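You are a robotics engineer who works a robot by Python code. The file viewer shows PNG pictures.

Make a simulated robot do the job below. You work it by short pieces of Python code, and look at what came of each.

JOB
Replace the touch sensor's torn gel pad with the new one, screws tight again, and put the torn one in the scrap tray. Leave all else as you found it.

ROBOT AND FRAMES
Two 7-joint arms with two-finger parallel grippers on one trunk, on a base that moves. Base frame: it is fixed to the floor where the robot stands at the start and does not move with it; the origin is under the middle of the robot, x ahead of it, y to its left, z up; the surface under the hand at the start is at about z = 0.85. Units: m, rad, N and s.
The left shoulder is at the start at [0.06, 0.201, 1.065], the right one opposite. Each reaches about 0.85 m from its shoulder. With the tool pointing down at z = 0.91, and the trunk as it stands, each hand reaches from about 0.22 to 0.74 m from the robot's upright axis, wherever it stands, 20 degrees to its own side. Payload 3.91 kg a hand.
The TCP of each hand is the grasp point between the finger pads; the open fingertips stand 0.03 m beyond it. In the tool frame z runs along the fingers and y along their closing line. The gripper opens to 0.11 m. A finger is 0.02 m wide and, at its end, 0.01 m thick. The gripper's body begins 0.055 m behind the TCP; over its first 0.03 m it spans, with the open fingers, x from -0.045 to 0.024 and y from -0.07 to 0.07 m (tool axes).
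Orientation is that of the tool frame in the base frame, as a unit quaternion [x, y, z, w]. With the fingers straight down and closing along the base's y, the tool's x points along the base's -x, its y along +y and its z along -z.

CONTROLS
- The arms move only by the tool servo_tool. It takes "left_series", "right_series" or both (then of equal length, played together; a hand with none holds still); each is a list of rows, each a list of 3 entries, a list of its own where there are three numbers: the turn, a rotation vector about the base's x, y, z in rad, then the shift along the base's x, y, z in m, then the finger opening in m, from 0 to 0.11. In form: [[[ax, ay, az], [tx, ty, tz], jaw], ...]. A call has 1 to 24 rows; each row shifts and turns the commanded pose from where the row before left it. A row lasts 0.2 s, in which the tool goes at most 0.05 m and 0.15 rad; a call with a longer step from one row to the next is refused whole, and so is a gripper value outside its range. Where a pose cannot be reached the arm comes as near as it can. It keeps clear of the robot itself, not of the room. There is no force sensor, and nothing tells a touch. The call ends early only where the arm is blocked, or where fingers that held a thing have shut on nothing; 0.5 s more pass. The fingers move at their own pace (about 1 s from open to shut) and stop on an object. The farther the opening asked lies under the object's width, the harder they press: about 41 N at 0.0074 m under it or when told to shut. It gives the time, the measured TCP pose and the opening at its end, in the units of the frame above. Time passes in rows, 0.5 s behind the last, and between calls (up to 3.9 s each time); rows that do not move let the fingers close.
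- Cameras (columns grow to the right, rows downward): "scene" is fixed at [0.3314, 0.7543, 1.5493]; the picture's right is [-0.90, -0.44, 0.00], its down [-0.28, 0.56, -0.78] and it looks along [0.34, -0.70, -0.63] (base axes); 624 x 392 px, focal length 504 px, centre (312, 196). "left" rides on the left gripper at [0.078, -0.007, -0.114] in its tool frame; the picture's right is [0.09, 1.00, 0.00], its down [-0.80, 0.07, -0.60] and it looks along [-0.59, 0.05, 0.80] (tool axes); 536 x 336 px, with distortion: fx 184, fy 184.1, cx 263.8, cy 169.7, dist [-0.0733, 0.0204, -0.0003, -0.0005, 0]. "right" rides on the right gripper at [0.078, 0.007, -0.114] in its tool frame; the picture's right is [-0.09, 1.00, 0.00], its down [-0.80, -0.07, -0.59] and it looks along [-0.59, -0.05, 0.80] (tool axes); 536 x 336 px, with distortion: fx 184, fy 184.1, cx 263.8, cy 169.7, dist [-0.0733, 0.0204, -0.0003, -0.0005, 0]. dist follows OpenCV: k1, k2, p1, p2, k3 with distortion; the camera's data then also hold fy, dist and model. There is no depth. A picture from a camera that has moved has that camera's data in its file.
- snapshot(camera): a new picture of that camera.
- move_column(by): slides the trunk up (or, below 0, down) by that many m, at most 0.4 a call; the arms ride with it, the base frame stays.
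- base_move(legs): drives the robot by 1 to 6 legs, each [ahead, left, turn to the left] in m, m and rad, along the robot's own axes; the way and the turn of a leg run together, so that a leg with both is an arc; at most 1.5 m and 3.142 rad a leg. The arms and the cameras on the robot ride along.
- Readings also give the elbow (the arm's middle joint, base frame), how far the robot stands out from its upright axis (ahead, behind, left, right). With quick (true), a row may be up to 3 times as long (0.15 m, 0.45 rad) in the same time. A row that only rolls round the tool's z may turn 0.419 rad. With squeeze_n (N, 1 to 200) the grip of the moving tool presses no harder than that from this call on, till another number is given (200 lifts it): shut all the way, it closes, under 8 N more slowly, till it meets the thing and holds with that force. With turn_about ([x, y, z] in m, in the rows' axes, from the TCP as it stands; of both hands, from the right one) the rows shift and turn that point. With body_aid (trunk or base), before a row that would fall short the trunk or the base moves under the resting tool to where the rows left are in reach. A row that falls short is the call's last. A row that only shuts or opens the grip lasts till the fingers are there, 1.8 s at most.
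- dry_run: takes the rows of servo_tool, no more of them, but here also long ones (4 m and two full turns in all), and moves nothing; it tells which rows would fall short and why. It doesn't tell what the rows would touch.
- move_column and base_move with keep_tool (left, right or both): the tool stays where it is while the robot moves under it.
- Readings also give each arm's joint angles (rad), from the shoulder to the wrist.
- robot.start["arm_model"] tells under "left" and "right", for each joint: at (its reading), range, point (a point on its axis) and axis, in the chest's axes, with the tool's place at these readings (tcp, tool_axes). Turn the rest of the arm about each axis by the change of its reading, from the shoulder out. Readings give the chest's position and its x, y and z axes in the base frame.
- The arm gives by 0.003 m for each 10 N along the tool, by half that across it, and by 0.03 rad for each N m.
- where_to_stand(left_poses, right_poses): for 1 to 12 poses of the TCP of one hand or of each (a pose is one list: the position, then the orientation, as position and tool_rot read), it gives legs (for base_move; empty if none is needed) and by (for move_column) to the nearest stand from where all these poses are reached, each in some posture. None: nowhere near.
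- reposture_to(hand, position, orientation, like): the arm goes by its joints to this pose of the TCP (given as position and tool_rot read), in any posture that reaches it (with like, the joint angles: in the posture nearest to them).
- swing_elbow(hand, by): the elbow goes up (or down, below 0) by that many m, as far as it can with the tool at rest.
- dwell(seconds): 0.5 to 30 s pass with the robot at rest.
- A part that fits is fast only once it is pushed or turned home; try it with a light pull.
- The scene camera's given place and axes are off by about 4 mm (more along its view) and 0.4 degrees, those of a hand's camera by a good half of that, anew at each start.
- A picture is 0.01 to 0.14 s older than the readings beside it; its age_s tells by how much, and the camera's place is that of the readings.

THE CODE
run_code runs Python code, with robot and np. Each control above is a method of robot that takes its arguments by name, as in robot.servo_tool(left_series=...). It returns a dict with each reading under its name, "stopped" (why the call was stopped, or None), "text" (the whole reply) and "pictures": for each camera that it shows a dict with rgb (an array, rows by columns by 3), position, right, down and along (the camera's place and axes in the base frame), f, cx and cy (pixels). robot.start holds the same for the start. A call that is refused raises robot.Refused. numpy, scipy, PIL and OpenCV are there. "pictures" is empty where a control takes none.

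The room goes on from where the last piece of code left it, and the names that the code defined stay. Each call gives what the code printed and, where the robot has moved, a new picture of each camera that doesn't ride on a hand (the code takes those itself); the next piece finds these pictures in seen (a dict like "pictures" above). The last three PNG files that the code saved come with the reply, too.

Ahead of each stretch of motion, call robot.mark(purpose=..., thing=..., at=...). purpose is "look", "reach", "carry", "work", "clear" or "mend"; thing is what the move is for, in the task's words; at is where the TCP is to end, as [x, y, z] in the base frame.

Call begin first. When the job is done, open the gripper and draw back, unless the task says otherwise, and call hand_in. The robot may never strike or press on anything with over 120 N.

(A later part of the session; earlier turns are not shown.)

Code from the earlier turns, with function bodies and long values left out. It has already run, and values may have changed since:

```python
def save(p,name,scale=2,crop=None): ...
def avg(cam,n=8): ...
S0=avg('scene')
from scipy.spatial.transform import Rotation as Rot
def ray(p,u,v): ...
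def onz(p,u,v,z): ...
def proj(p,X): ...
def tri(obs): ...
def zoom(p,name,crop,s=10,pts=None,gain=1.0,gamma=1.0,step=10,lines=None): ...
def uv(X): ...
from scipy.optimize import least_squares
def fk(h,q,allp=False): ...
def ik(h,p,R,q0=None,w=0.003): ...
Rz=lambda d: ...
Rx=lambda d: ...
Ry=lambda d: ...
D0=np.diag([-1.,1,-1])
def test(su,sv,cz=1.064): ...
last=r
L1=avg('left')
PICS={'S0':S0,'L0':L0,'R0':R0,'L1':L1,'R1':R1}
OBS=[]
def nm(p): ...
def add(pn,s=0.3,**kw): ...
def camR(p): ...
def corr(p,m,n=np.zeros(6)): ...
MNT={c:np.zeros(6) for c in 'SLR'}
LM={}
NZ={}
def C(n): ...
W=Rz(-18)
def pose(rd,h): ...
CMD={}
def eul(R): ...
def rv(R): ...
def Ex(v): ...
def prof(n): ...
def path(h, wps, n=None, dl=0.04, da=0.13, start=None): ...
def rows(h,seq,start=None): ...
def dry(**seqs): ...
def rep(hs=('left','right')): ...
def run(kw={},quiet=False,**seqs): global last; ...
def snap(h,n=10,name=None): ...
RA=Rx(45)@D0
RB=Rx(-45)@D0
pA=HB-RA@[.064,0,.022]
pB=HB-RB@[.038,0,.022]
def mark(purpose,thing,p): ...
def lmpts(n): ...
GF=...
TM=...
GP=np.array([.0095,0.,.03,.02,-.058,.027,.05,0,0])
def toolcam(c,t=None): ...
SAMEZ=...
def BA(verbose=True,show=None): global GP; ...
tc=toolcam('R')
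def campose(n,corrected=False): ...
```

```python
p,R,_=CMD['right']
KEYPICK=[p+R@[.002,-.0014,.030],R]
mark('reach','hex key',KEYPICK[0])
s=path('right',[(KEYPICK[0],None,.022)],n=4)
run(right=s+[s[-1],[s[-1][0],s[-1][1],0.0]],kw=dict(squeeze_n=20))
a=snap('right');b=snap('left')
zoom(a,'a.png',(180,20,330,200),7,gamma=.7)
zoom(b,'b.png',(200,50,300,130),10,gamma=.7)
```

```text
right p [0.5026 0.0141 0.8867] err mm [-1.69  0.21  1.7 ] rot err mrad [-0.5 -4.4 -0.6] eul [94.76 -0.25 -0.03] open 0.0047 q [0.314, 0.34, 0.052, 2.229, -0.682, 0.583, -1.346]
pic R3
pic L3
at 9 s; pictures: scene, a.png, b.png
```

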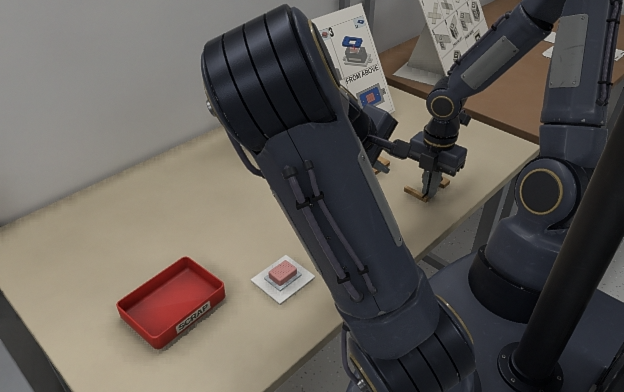

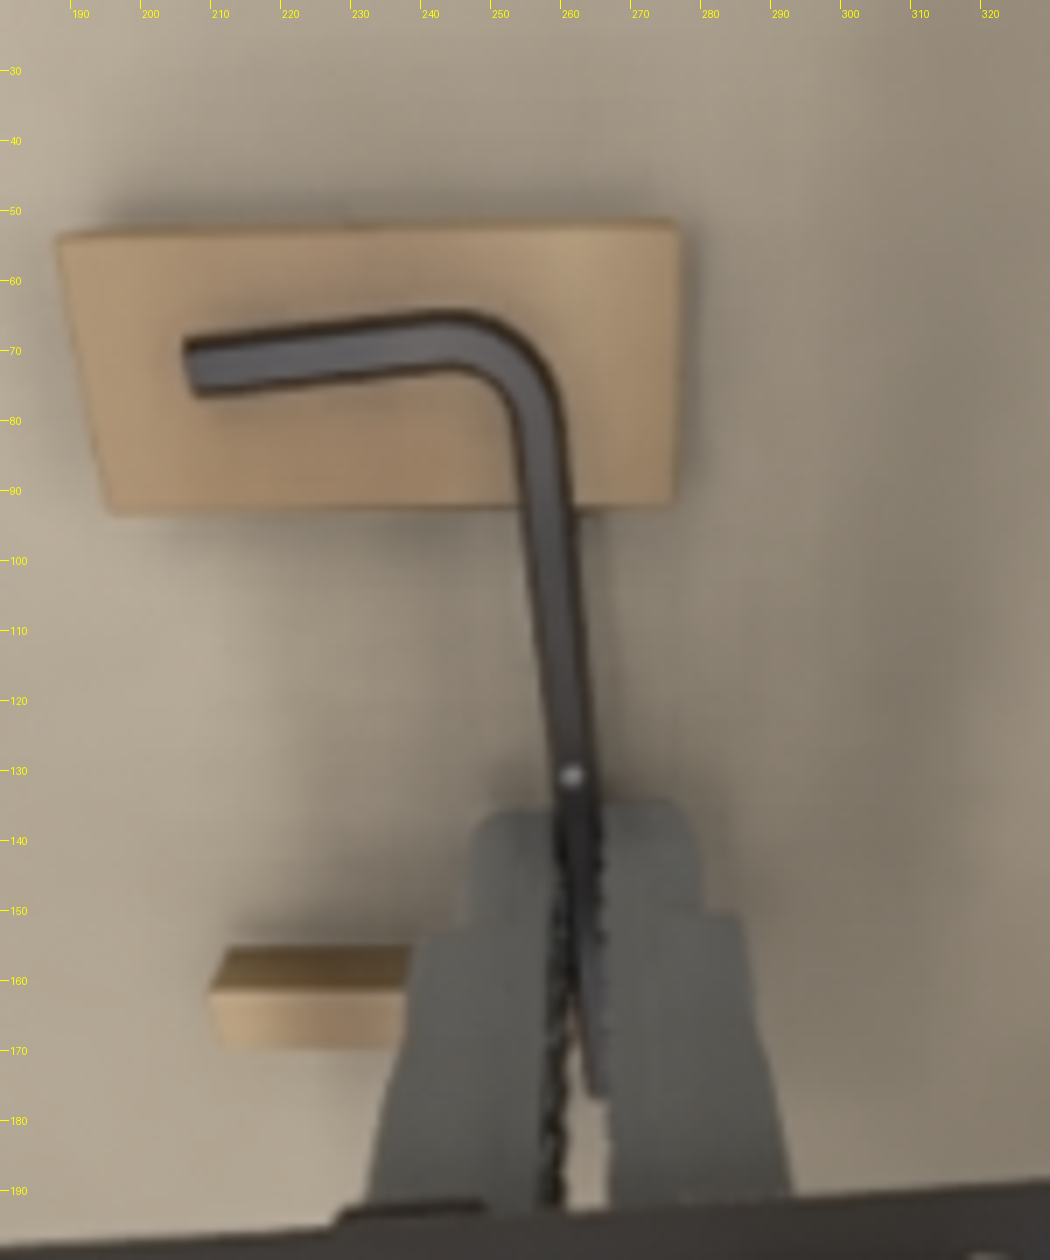

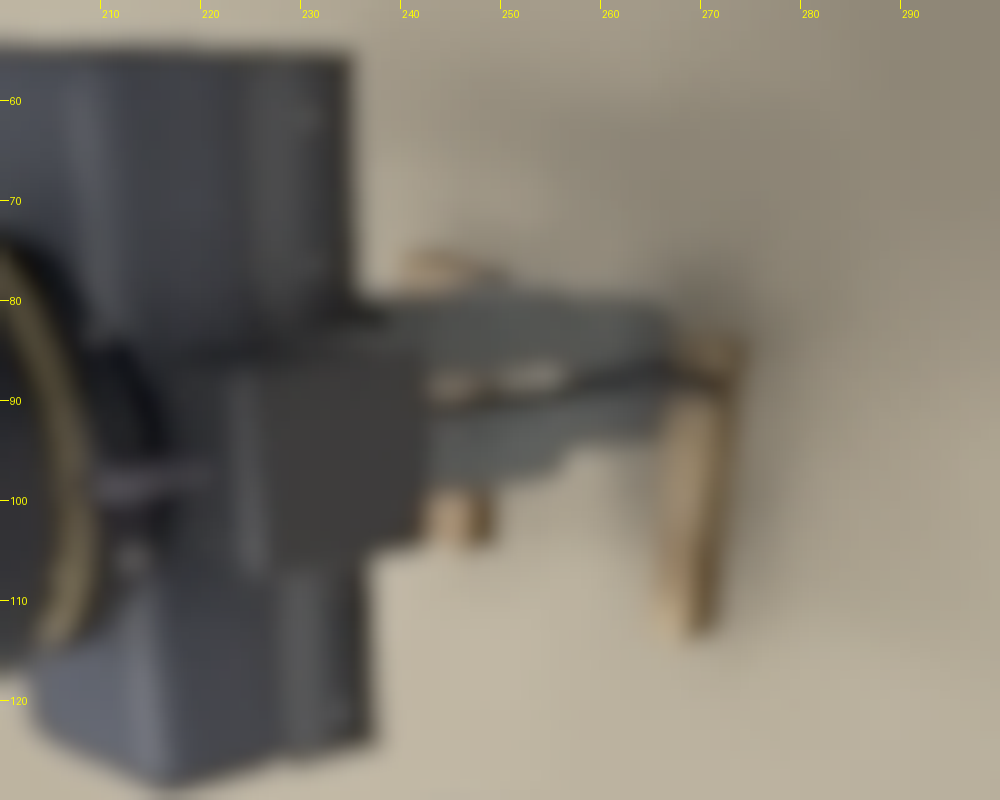

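```python
add('R3',restA_c1=(187.3,53.2),restA_c2=(195.2,93.7),restA_c3=(276.6,92.2),restA_c4=(277.5,51.2),restB_a=(209.3,161.4),restB_d=(211.5,170))
mark('carry','hex key',pA)
p,R,_=CMD['right']
sR=path('right',[(p+[0,0,.03],R,0.),(pA,RA,0.)])
sL=path('left',[(pB-RB@[0,0,.045],RB,.022)],n=len(sR))
print(len(sR))
run(right=sR,left=sL)
a=snap('right');b=snap('left')
save(a,'a.png',2.5);save(b,'b.png',2.5)
for n in ('R3','L3','R4','L4'): print(n,campose(n)[0],eul(campose(n)[1]),W.T@PICS[n]['tp'],eul(W.T@PICS[n]['tR']),PICS[n]['cmd'][0])
```

```text
17
right p [0.5308 0.0437 0.9753] err mm [-3.21 -0.78 -0.26] rot err mrad [-1.6 -3.6  2. ] eul [ 0.22 -0.07 44.91] open 0.0044 q [0.524, 0.316, 0.007, 1.941, 0.408, 1.145, -0.742]
left p [0.5066 0.1069 1.0089] err mm [-1.43 -0.51  1.52] rot err mrad [-3.7 -3.3 -1.9] eul [ -0.21  -0.06 -45.21] open 0.0218 q [-0.536, 0.719, 0.309, 1.876, 0.41, 0.288, 0.363]
pic R4
pic L4
R3 [0.5036 0.0127 0.8865] [94.7179 -0.2912 -0.0725] [0.5026 0.0141 0.8867] [94.7648 -0.2543 -0.0315] [0.5043 0.0139 0.885 ]
L3 [0.4997 0.2105 1.0528] [ -0.1878  -0.008  -45.2286] [0.4994 0.2094 1.0522] [ -0.2138  -0.0563 -45.2095] [0.5  0.21 1.05]
R4 [0.5313 0.0431 0.9754] [ 0.2245  0.1162 44.8047] [0.5308 0.0437 0.9753] [ 0.2236 -0.0655 44.9063] [0.534  0.0444 0.9756]
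L4 [0.5071 0.1088 1.0096] [ -0.1974  -0.0397 -45.1049] [0.5066 0.1069 1.0089] [ -0.2138  -0.0563 -45.2095] [0.508  0.1074 1.0074]
at 13 s; pictures: scene, a.png, b.png
```

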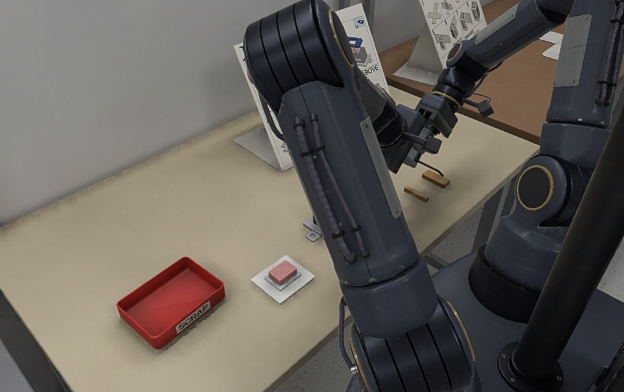

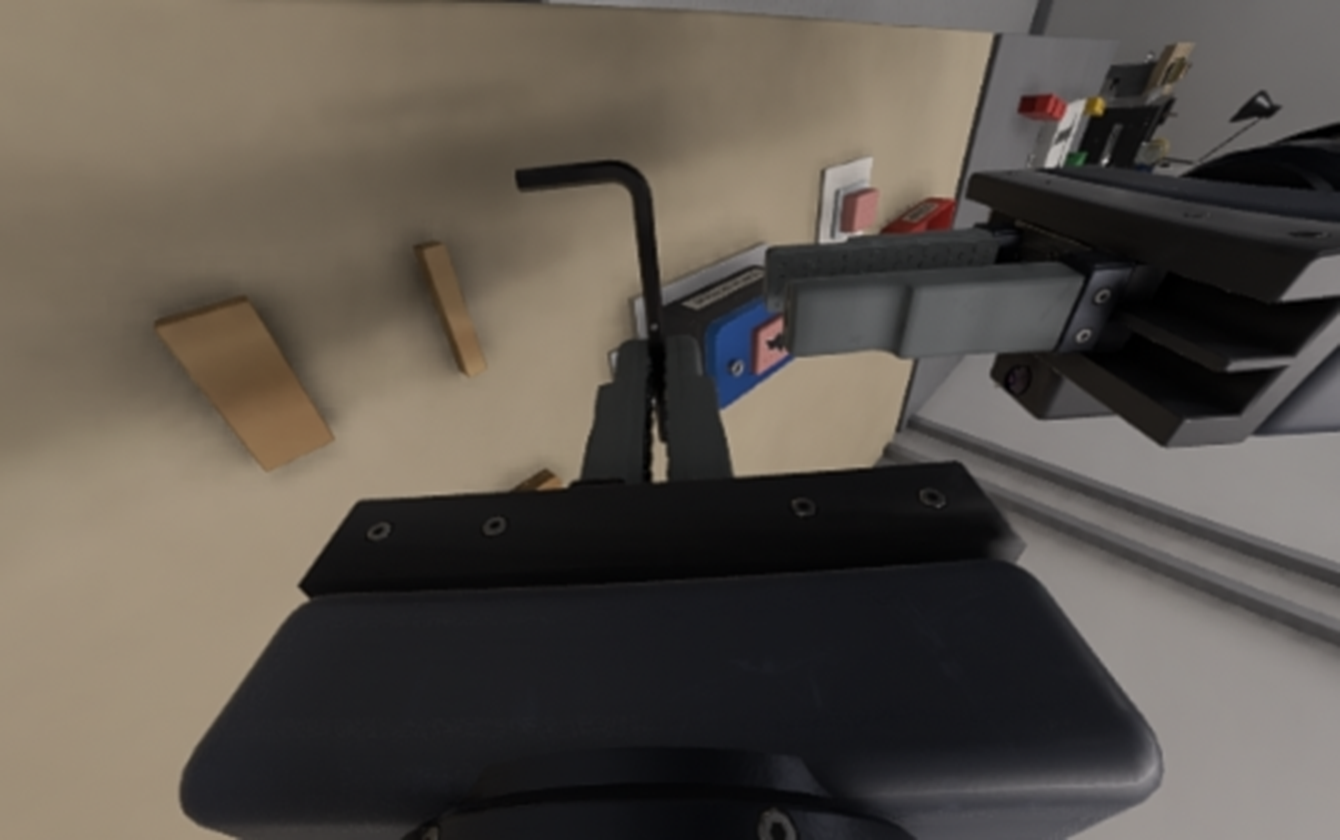

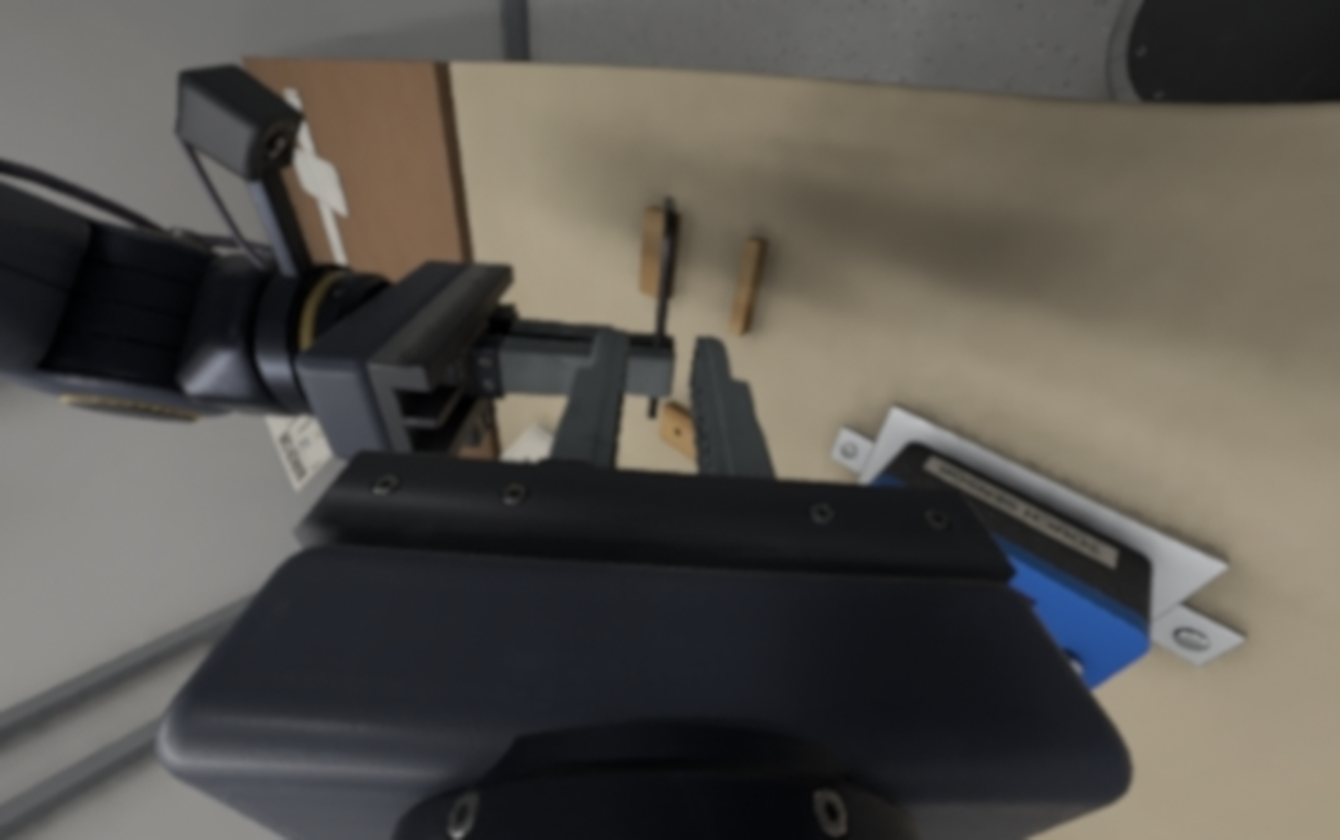

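```python
zoom(PICS['R4'],'a.png',(195,50,360,190),9,gamma=.5,pts=lmpts('R4'))
zoom(PICS['L4'],'b.png',(230,70,370,195),10,gamma=.6,pts=lmpts('L4'))
zoom(PICS['R4'],'c.png',(55,90,205,195),9,gamma=.7,pts=lmpts('R4'))
```

```text
at 13 s; pictures: a.png, b.png, c.png
```

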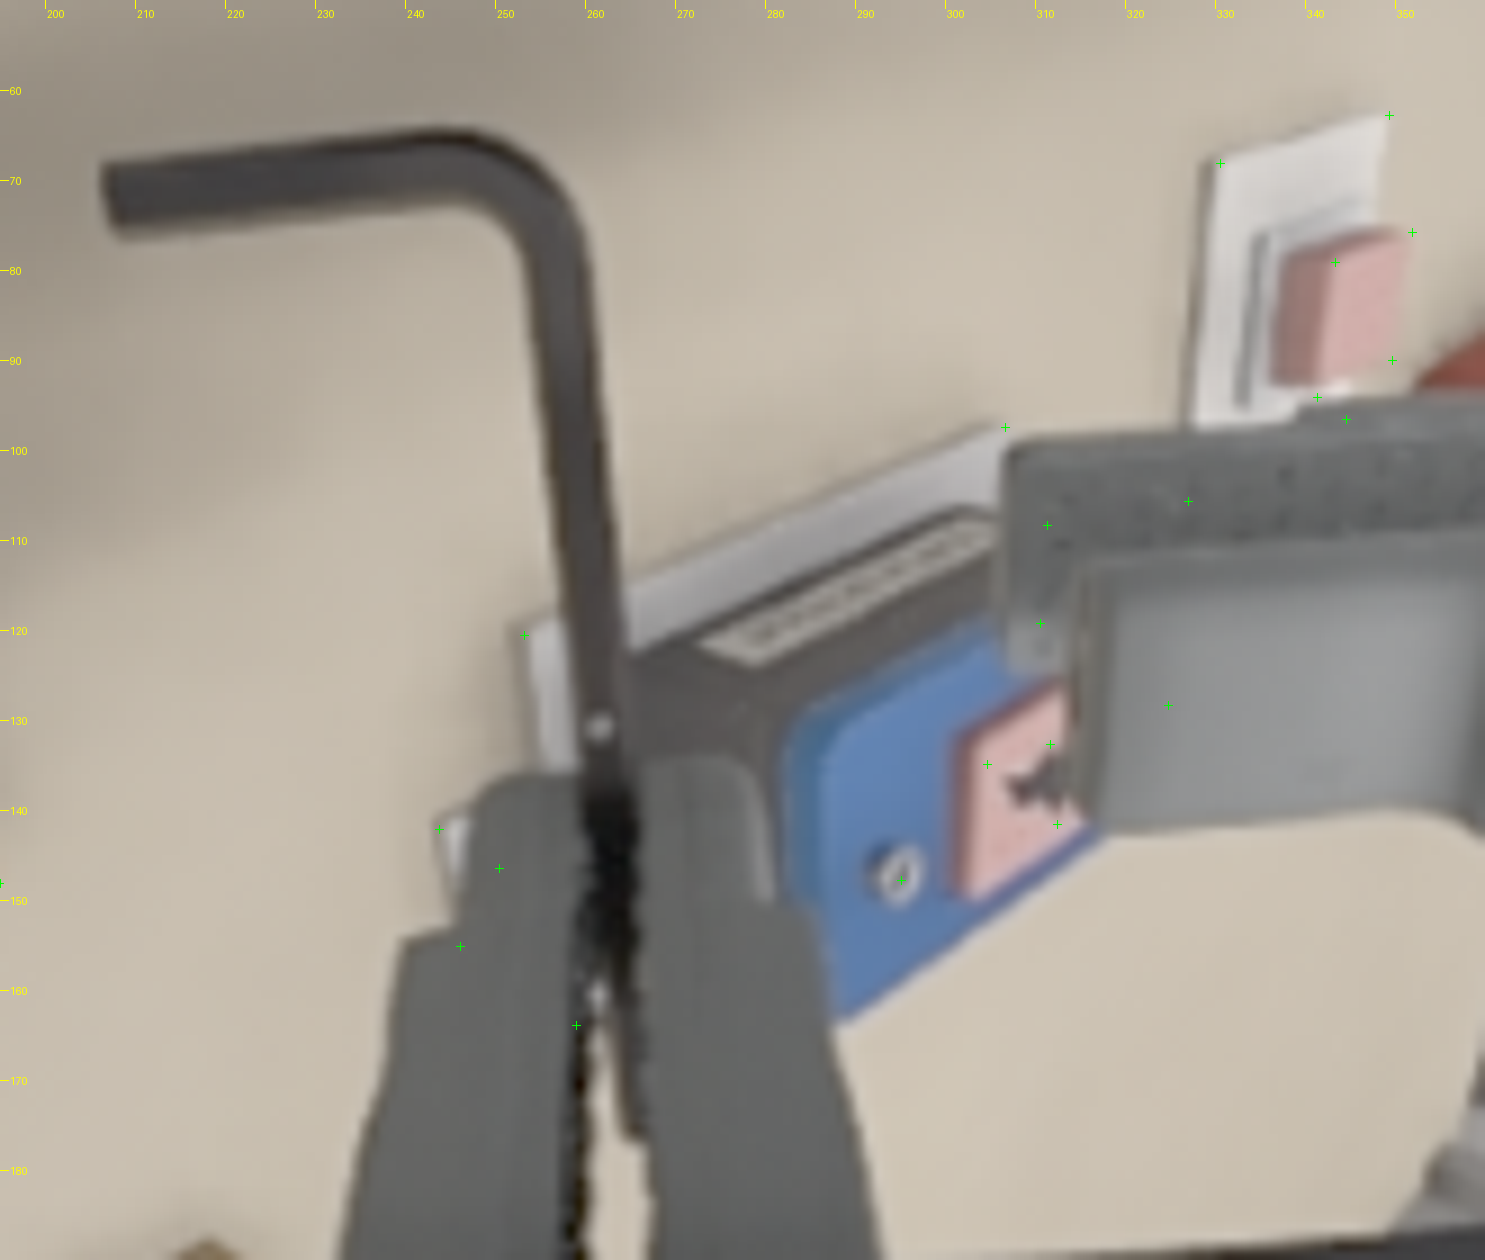

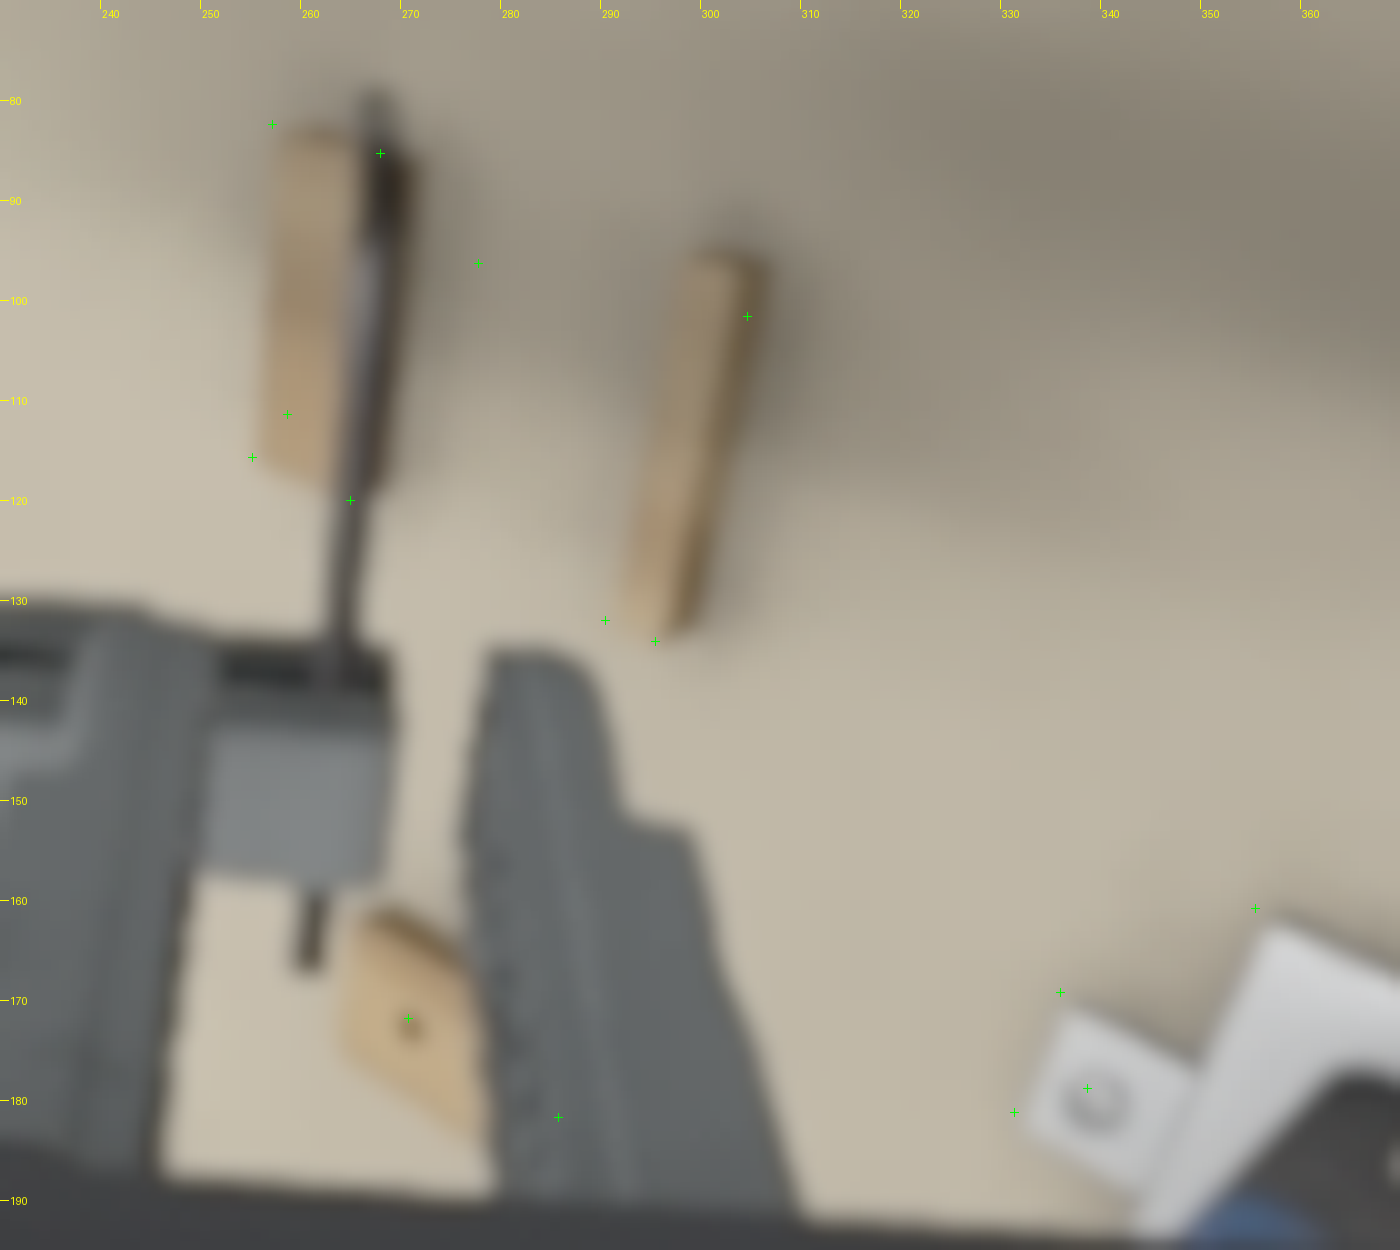

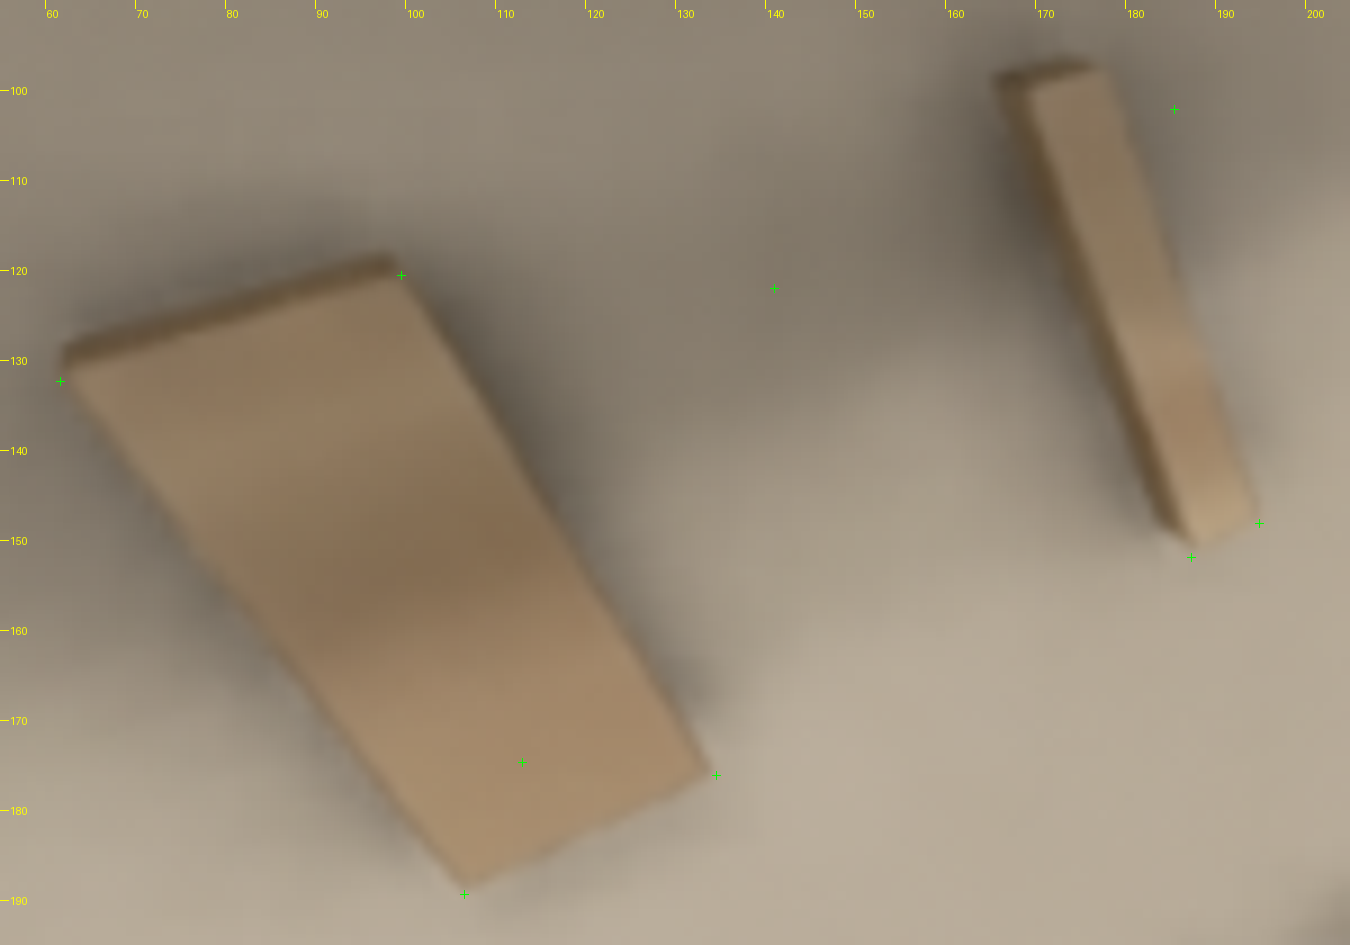

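```python
add('R4',restA_c1=(106.5,188.8),restA_c2=(134.2,175.6),restA_c3=(99.3,120),restA_c4=(62,131.3),restB_a=(187.7,151.3),restB_d=(195.3,147.6),screwR=(295,147.1),pl_b=(253.3,119.8),card_b=(330,67.3),card_c=(349.3,62.3),pad_b=(343,78.5),pad_c=(352,75.3))
add('L4',.4,restA_c1=(255.6,116.3),restA_c4=(258,82.8),restB_a=(291.2,132.6),restB_d=(296,134.6),hole1=(271,172.5),boltR=(339.5,180),tabR_b=(336.7,170.2),tabR_a=(332,182.5),pl_b=(356.6,161.6))
BA(show=['screwR','screwL','hole1','hole2','restA_c1','pl_b'])
def tp(n): return campose(n,True)
pr,Rr=tp('R4');pl,Rl=tp('L4')
def r2l(X): return Rl.T@(Rr@X+pr-pl)
tc=toolcam('R');tl=toolcam('L')
zk=tp('R3')[0][2]-(LM['restA_c1'][2]+.0025);print(zk)
for n,q in dict(l1=(257.3,85),l2=(260.3,115),end=(265.2,177),s1=(206.7,72.2),s2=(240,68.8)).items():
    X=onz(tc,*q,zk);print(n,X,r2l(X),proj(tl,r2l(X)))
for q in [(267.5,80),(264.2,128),(260.9,166)]: print(onz(tl,*q,.068 if q[1]>90 else .1))
```

```text
L0 px rms 0.31 camnoise [ 0.01 -0.01  0.82 -0.08 -0.26 -0.47] tool-reading [ 0.21 -0.24 -0.33 -1.27 -0.69  0.39]
L1 px rms 0.19 camnoise [ 0.29 -0.09  0.49 -0.08  0.37  0.37] tool-reading [-0.26 -0.07 -0.35 -1.76 -1.35 -0.23]
L2 px rms 0.35 camnoise [-0.04  0.01 -0.28  0.8  -0.37 -0.01] tool-reading [0.33 0.84 0.11 1.52 0.3  0.1 ]
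L4 px rms 0.13 camnoise [-0.49 -0.71 -0.29 -1.23  0.84 -0.44] tool-reading [0.27 0.5  0.22 1.2  0.43 0.31]
R0 px rms 0.22 camnoise [-0.14  0.16  0.31 -1.03  0.17  0.94] tool-reading [ 0.3  -0.63 -0.14  0.57 -1.14 -1.46]
R1 px rms 0.21 camnoise [-0.95  0.61  0.13  1.67  1.86 -0.79] tool-reading [-0.54 -0.28 -0.64 -0.59  3.68  2.67]
R2 px rms 0.16 camnoise [ 0.41  0.53 -0.33  0.17 -1.14 -0.17] tool-reading [-1.1  -0.43  0.49  0.28  0.93 -0.14]
R3 px rms 0.16 camnoise [ 0.31  0.75 -0.11  0.43  0.01  0.26] tool-reading [ 0.44 -0.48 -0.39  0.37 -0.66 -0.27]
R4 px rms 0.18 camnoise [-0.29  0.14 -0.01  0.73 -0.69 -1.03] tool-reading [ 0.52 -0.33  0.47 -0.59  1.24  0.82]
L [-0.02 -0.03  0.08 -0.18 -0.05 -0.04 -0.31 -0.05 -0.02 -0.22  0.06  0.03] [ 0.05 -0.   -0.03  0.01  0.03 -0.07 -0.02  0.15]
R [ 0.07  0.25  0.03  0.23  0.04  0.19  0.06 -0.04 -0.13 -0.41  0.13  0.19] [ 0.03 -0.07 -0.03 -0.03 -0.07  0.04  0.08 -0.  ]
rms 0.5738823033883954 GP [  9.3896   1.0105  29.7636  23.9786 -64.6531  24.9774  45.5839  -0.       0.    ]
S [ 0.2663  0.6293 -1.9946  1.5174  2.4053 -2.5243] None
L [-1.4095  1.9369 -2.1797  3.2135 -3.1574 -0.9153] [ 0.0775 -0.0064 -0.1165 -0.5092 -0.4708  1.4289]
R [ 0.4924 -1.2284 -0.137   0.7464 -0.7494  0.2255] [ 0.079   0.0072 -0.1149 -0.4805 -0.5263  1.599 ]
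screwR [0.5936 0.1645 0.9141]
screwL [0.5933 0.2506 0.9141]
hole1 [ 0.6536 -0.0024  0.8617]
hole2 [0.6538 0.0376 0.8617]
restA_c1 [ 0.5533 -0.0581  0.8616]
pl_b [0.5538 0.1373 0.856 ]
0.022195759387943825
l1 [0.0519 0.0002 0.0222] [0.0272 0.0007 0.0689] [[267.0081  99.7375]]
l2 [0.0301 0.0001 0.0222] [0.0055 0.0007 0.0689] [[265.077  120.6935]]
end [-0.0305 -0.0014  0.0222] [-0.0552  0.0009  0.0702] [[260.7974 166.8704]]
s1 [ 0.0635 -0.0331  0.0222] [0.0387 0.0006 0.1022] [[267.6241  80.868 ]]
s2 [ 0.0632 -0.0103  0.0222] [0.0385 0.0006 0.0793] [[267.9392  85.4231]]
[0.04   0.0003 0.1   ]
[-0.0024  0.0005  0.068 ]
[-0.0523  0.0009  0.068 ]
at 13 s; pictures: none, as the robot has not moved
```

```python
p,R,_=CMD['left']
HOL=[p+R@[0,.0005,.047],R]; HOR=list(CMD['right'])
mark('reach','hex key',HOL[0])
s=path('left',[(HOL[0],None,.022)],n=4)
run(left=s+[s[-1],[s[-1][0],s[-1][1],0.0]],kw=dict(squeeze_n=200));rep(['right'])
a=snap('right');b=snap('left')
zoom(a,'a.png',(195,50,360,200),7,gamma=.6)
zoom(b,'b.png',(200,60,340,200),7,gamma=.6)
```

```text
left p [0.5093 0.0732 0.974 ] err mm [ 1.32 -1.33  0.21] rot err mrad [-0.3 -0.9 -2.9] eul [ -0.16   0.08 -45.02] open 0.0039 q [-0.574, 0.859, 0.307, 1.806, 0.408, 0.211, 0.356]
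right p [0.5308 0.0437 0.9754] err mm [-3.21 -0.78 -0.16] rot err mrad [ 0.3 -4.   3.9] eul [ 0.32 -0.01 45.02] open 0.0044 q [0.524, 0.316, 0.007, 1.939, 0.407, 1.145, -0.744]
pic R5
pic L5
at 15 s; pictures: scene, a.png, b.png
```

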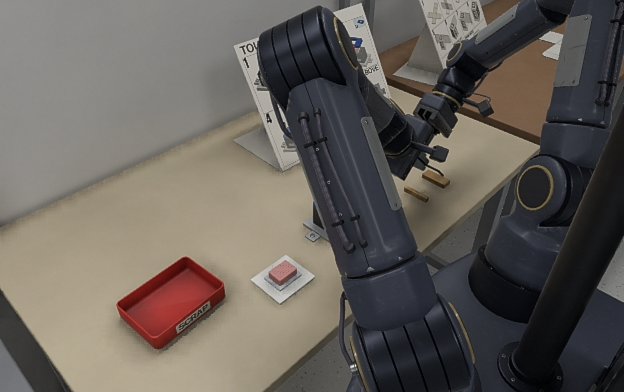

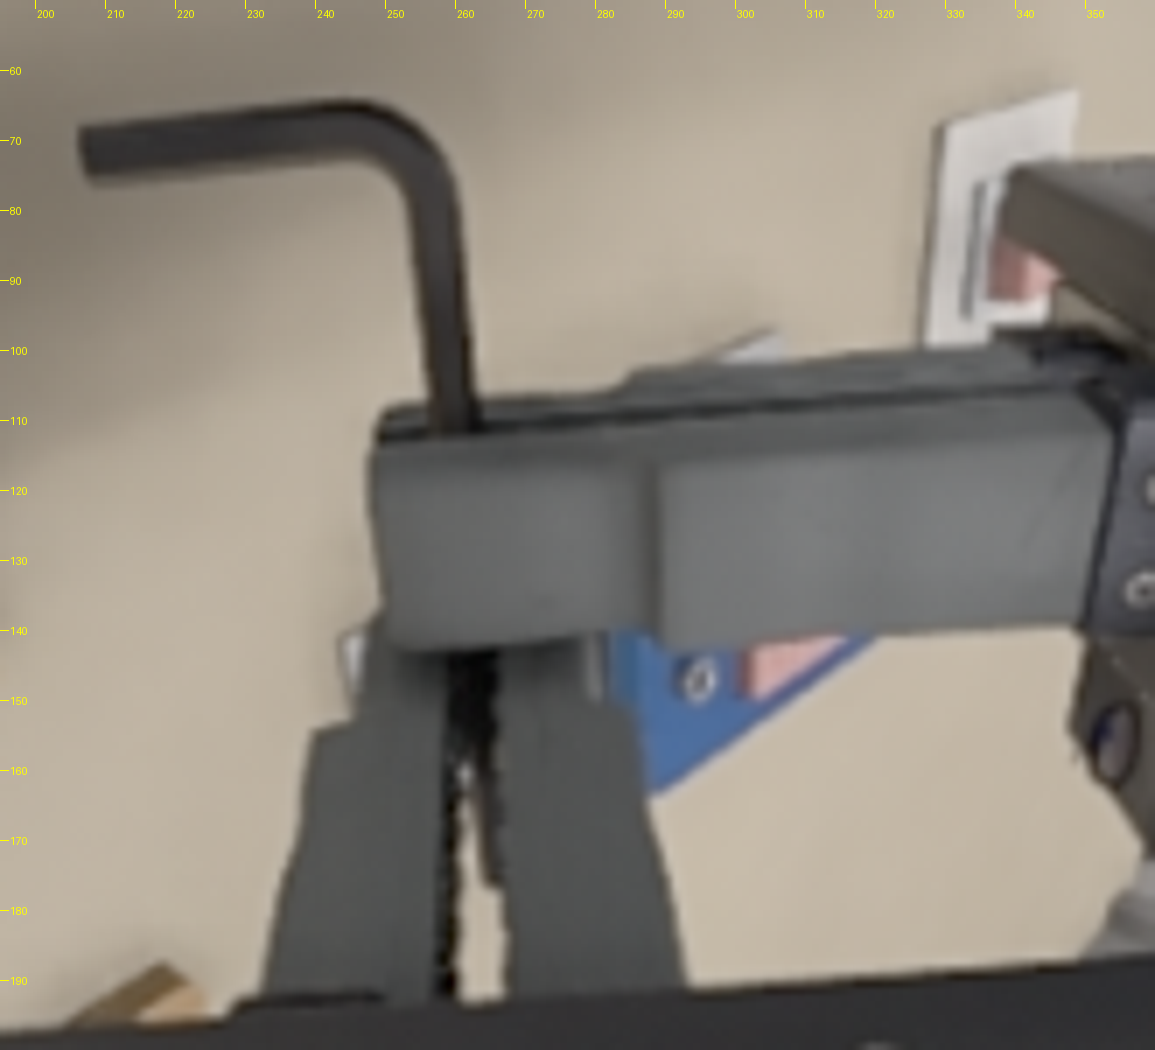

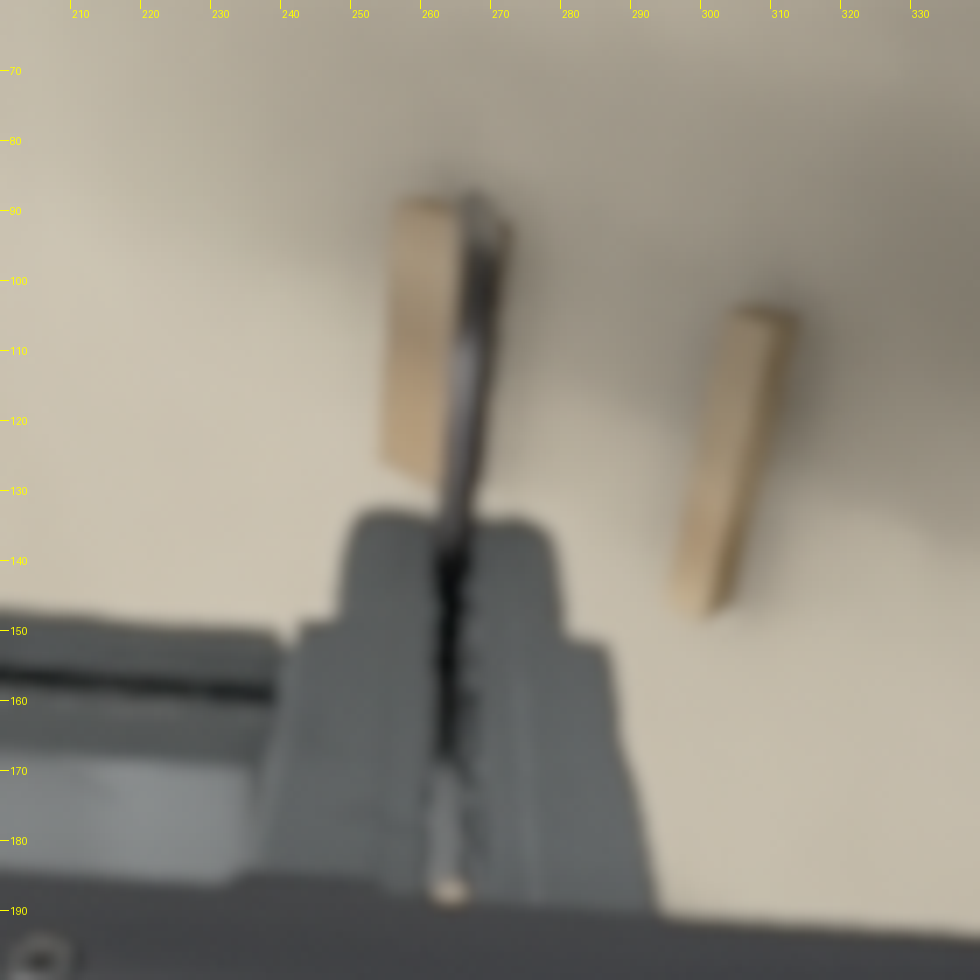

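```python
TIP=np.array([.041,0,.054])
SL=np.array([.5935,.2506,.914]);SR=np.array([.5936,.1645,.914])
def keypose(tip,yaw): R=Rz(yaw)@D0;return np.array(tip)-R@TIP,R
RV=Rx(45)@Rz(-90)@D0
pr_,Rr_,_=CMD['right']
s0=[[pr_,Rr_,.022]]+path('right',[(pr_-Rr_@[0,0,.03],None,.022)],n=2,start=[pr_,Rr_,.022])
pl_,Rl_,_=CMD['left']
pk,Rk=keypose(SL+[0,0,.025],-60)
sL=path('left',[(pl_+[0.01,.035,.035],Rz(-8)@Rx(-38)@D0,0.),(pk,Rk,0.)],dl=.03)
sR=path('right',[([.55,.035,.985],Rx(45)@Rz(-40)@D0,.06),([.594,.09,.945],Rx(45)@Rz(-90)@D0,.11),([.594,.14,.893],RV,.11)],start=s0[-1],dl=.025)
sR=[s0[-1]]*2+sR
print(len(sL),len(sR))
# rough hull points of a hand, tool frame
def box(x,y,z,n=5): return np.array(np.meshgrid(np.linspace(*x,n),np.linspace(*y,n+4),np.linspace(*z,n))).reshape(3,-1).T
def hull(j,key=False):
    H=[box((-.01,.01),(j/2,j/2+.017),(-.055,.03)),box((-.01,.01),(-j/2-.017,-j/2),(-.055,.03)),box((-.026,.026),(-.066,.066),(-.12,-.055)),box((-.05,-.02),(-.022,.022),(-.095,-.055)),
       box((.06,.105),(-.028,.028),(-.155,-.105)),box((-.04,.04),(-.04,.04),(-.25,-.12)),box((.03,.07),(-.01,.01),(-.14,-.12))]
    if key: H+=[np.linspace([-.055,0,.021],[.041,0,.021],12),np.linspace([.041,0,.021],TIP,6)]
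    return np.vstack(H)
from scipy.spatial import cKDTree
def clear(sL,sR,key=True):
    n=max(len(sL),len(sR));o=[]
    for i in range(n):
        a=sL[min(i,len(sL)-1)];b=sR[min(i,len(sR)-1)]
        A=hull(a[2],key)@a[1].T+a[0];B=hull(b[2])@b[1].T+b[0]
        def ds(X): return np.linalg.norm(np.maximum(np.abs(X-[.594,.2075,.882])-[.031,.058,.033],0),axis=1).min()
        o.append([cKDTree(A).query(B)[0].min(),ds(A),ds(B),B[:,2].min()-.851])
    print('hands/left-sensor/right-sensor/right-table mm\n',np.round(np.array(o).T*1e3).astype(int))
clear(sL,sR)
n=len(sR);dry(right=s0+sR,left=[CMD['left']]*3+sL+[sL[-1]]*(n-len(sL)))
```

```text
13 19
hands/left-sensor/right-sensor/right-table mm
 [[  7   8  10  19  27  36  47  59  46  46  48  52  55  59  64  56  39  26  21]
 [ 65  80  80  69  60  55  52  42  32  26  25  24  24  24  24  24  24  24  24]
 [119 119 117 114 111 108 105 102  94  84  74  65  55  47  43  29  24  24  24]
 [105 105  90  88  86  84  83  83  68  66  65  65  65  65  66  51  33  20  14]]
every row is in reach
at 15 s; pictures: scene
```

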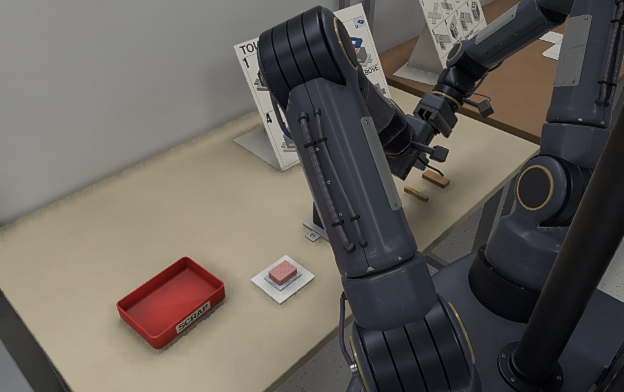

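```python
def edges(x,y,z):
    import itertools
    c=np.array(list(itertools.product(x,y,z)));return [np.linspace(c[i],c[j],6) for i in range(8) for j in range(i) if bin(i^j).count('1')==1]
E=edges((-.026,.026),(-.066,.066),(-.12,-.055))+edges((-.05,-.02),(-.022,.022),(-.095,-.055))+edges((.06,.105),(-.028,.028),(-.155,-.105))
pr,Rr=tp('R4')
zoom(PICS['L4'],'a.png',(0,0,290,220),4,gamma=.6,lines=[proj(C('L4'),(e@Rr.T+pr)@W.T) for e in E],step=50)
pl,Rl=tp('L0')
zoom(S0,'b.png',(330,90,510,280),5,gamma=.6,lines=[proj(C('S0'),(e@Rl.T+pl)@W.T) for e in E],step=50)
clear([[*keypose(SL-[0,0,.003],y),0.] for y in range(-90,121,15)],[sR[-1]])
```

```text
hands/left-sensor/right-sensor/right-table mm
 [[20 17 21 17 21 34 45 51 63 54 50 50 55 50 50]
 [ 0  0  0  0  0  0  0  0  0  0  0  0  0  0  0]
 [24 24 24 24 24 24 24 24 24 24 24 24 24 24 24]
 [14 14 14 14 14 14 14 14 14 14 14 14 14 14 14]]
at 15 s; pictures: a.png, b.png
```

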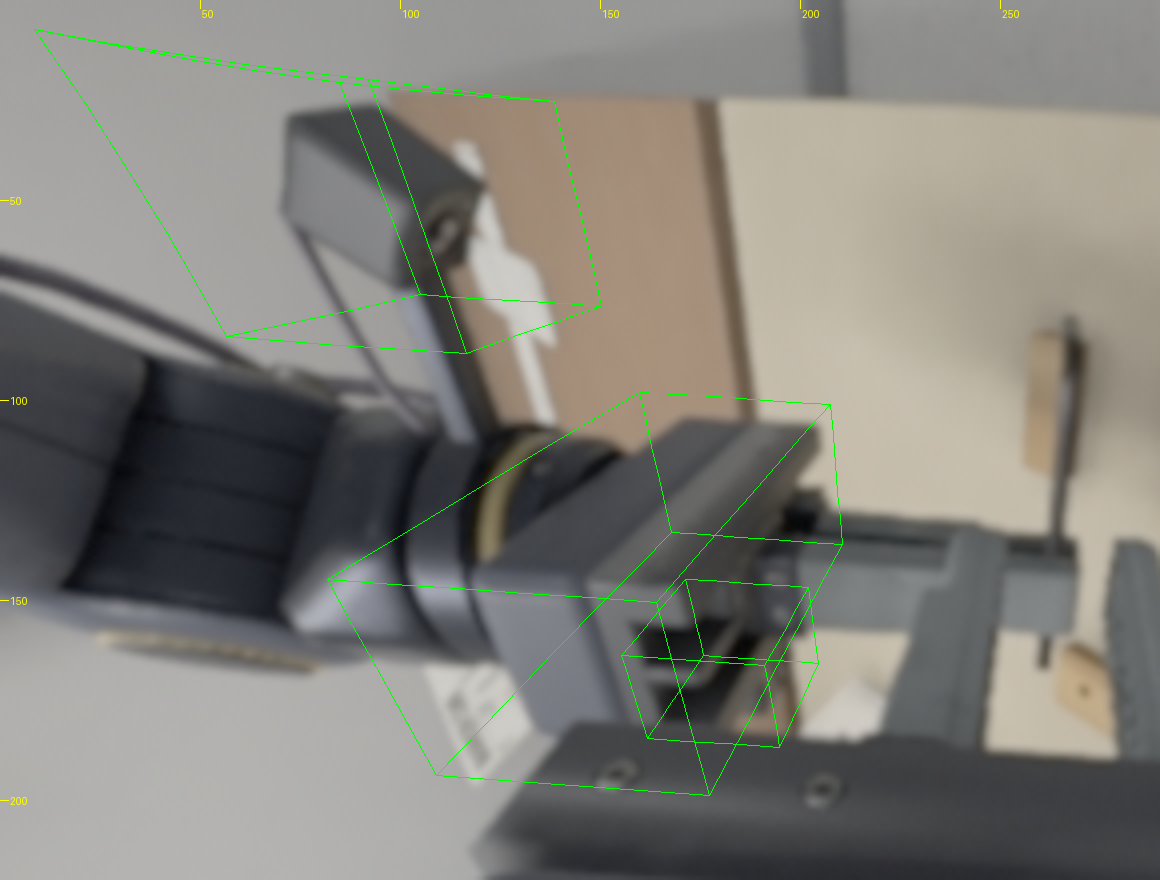

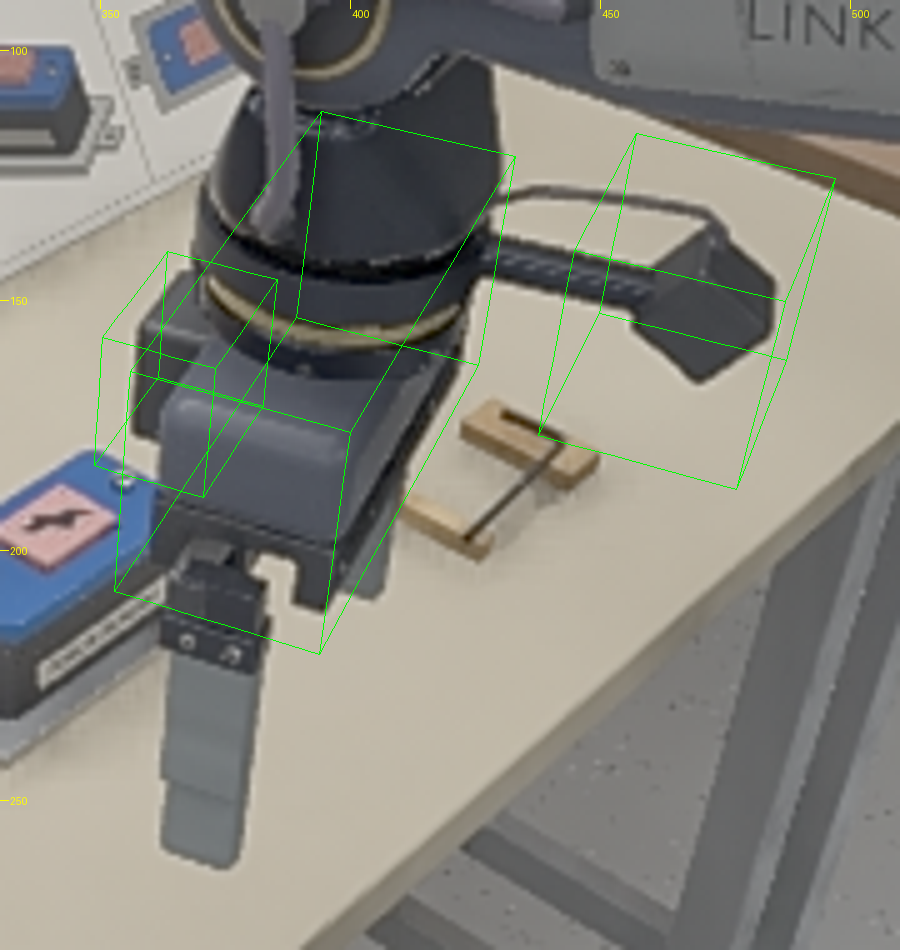

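```python
def hull(j,key=False):
    H=[box((-.01,.01),(j/2,j/2+.017),(-.055,.03)),box((-.01,.01),(-j/2-.017,-j/2),(-.055,.03)),box((-.024,.024),(-.062,.062),(-.105,-.055)),box((-.046,-.02),(-.016,.016),(-.095,-.055)),
       box((.066,.104),(-.02,.02),(-.145,-.105)),box((-.038,.038),(-.038,.038),(-.25,-.105)),box((.03,.07),(-.01,.01),(-.145,-.12))]
    if key: H+=[np.linspace([-.055,0,.021],[.041,0,.021],12),np.linspace([.041,0,.021],TIP,6)]
    return np.vstack(H)
s0=[[pr_,Rr_,.022]]+path('right',[(pr_-Rr_@[0,0,.04],None,.022)],n=2,start=[pr_,Rr_,.022])
mark('clear','hex key',s0[-1][0])
run(right=s0)
sL=path('left',[(pl_+[0.0,.035,.035],Rz(-8)@Rx(-38)@D0,0.),(pk,Rk,0.)],dl=.03)
sR=path('right',[([.55,.03,.99],Rx(45)@Rz(-40)@D0,.06),([.594,.09,.945],Rx(45)@Rz(-90)@D0,.11),([.594,.14,.893],RV,.11)],dl=.025)
sR=[s0[-1]]*1+sR
clear(sL,sR)
mark('carry','hex key',pk)
run(left=sL,right=sR)
a=snap('right',16);b=snap('left',16)
save(a,'a.png',2.5);save(b,'b.png',2.5);print(last['text'])
```

```text
right p [0.5305 0.0153 1.0044] err mm [-3.46 -0.86  0.56] rot err mrad [-1.6 -3.6  2. ] eul [ 0.22 -0.07 44.91] open 0.0218 q [0.55, 0.272, -0.01, 1.859, 0.382, 1.276, -0.73]
hands/left-sensor/right-sensor/right-table mm
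 [[ 17  18  25  32  40  49  58  47  47  50  54  56  60  64  60  43  30  25]
 [ 70  87  82  68  59  54  51  37  27  25  24  24  24  24  24  24  24  24]
 [129 127 124 120 116 112 109 101  90  79  68  57  48  43  29  24  24  24]
 [112  97  95  92  90  89  88  72  70  68  67  66  66  66  51  33  20  14]]
left p [0.6133 0.2135 0.9946] err mm [-0.65 -1.61  1.6 ] rot err mrad [-3.   3.3 -1.2] eul [-60.07   0.19  -0.17] open 0.0039 q [-0.679, 0.853, 0.028, 1.388, -0.312, 1.15, -0.18]
right p [0.5895 0.1406 0.8924] err mm [-4.48  0.55 -0.6 ] rot err mrad [1.4 1.9 6. ] eul [-89.83   0.32  45.08] open 0.1097 q [0.204, 0.644, -0.117, 1.906, 0.661, 0.862, 0.754]
pic R7
pic L7
t: 20.6
left_position: [0.6493, 0.0135, 0.9946]
left_tool_rot: [0.63, 0.777, -0.002, -0.001]
left_opening: 0.0039
left_joint angles: [-0.679, 0.853, 0.028, 1.388, -0.312, 1.15, -0.18]
left_elbow: [0.5388, 0.279, 1.3291]
right_position: [0.6041, -0.0485, 0.8924]
right_tool_rot: [0.746, 0.545, 0.309, -0.227]
right_opening: 0.1097
right_joint angles: [0.204, 0.644, -0.117, 1.906, 0.661, 0.862, 0.754]
right_elbow: [0.395, -0.1586, 1.3025]
left joints allow a turn about the tool's z of: [3.142, -4.014]
right joints allow a turn about the tool's z of: [2.618, -5.236]
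trunk travel left (down, up): [-0.509, 0.081]
robot x, y, heading: [0.2574, 0.2401, -0.318]
stands out: [0.506, 0.287, 0.298, 0.398]
chest position: [0.2581, 0.2371, 1.0645]
chest axes: [[0.9498, -0.3127, -0.0021], [0.3127, 0.9498, 0.001], [0.0017, -0.0016, 1.0]]
at 21 s; pictures: scene, a.png, b.png
```

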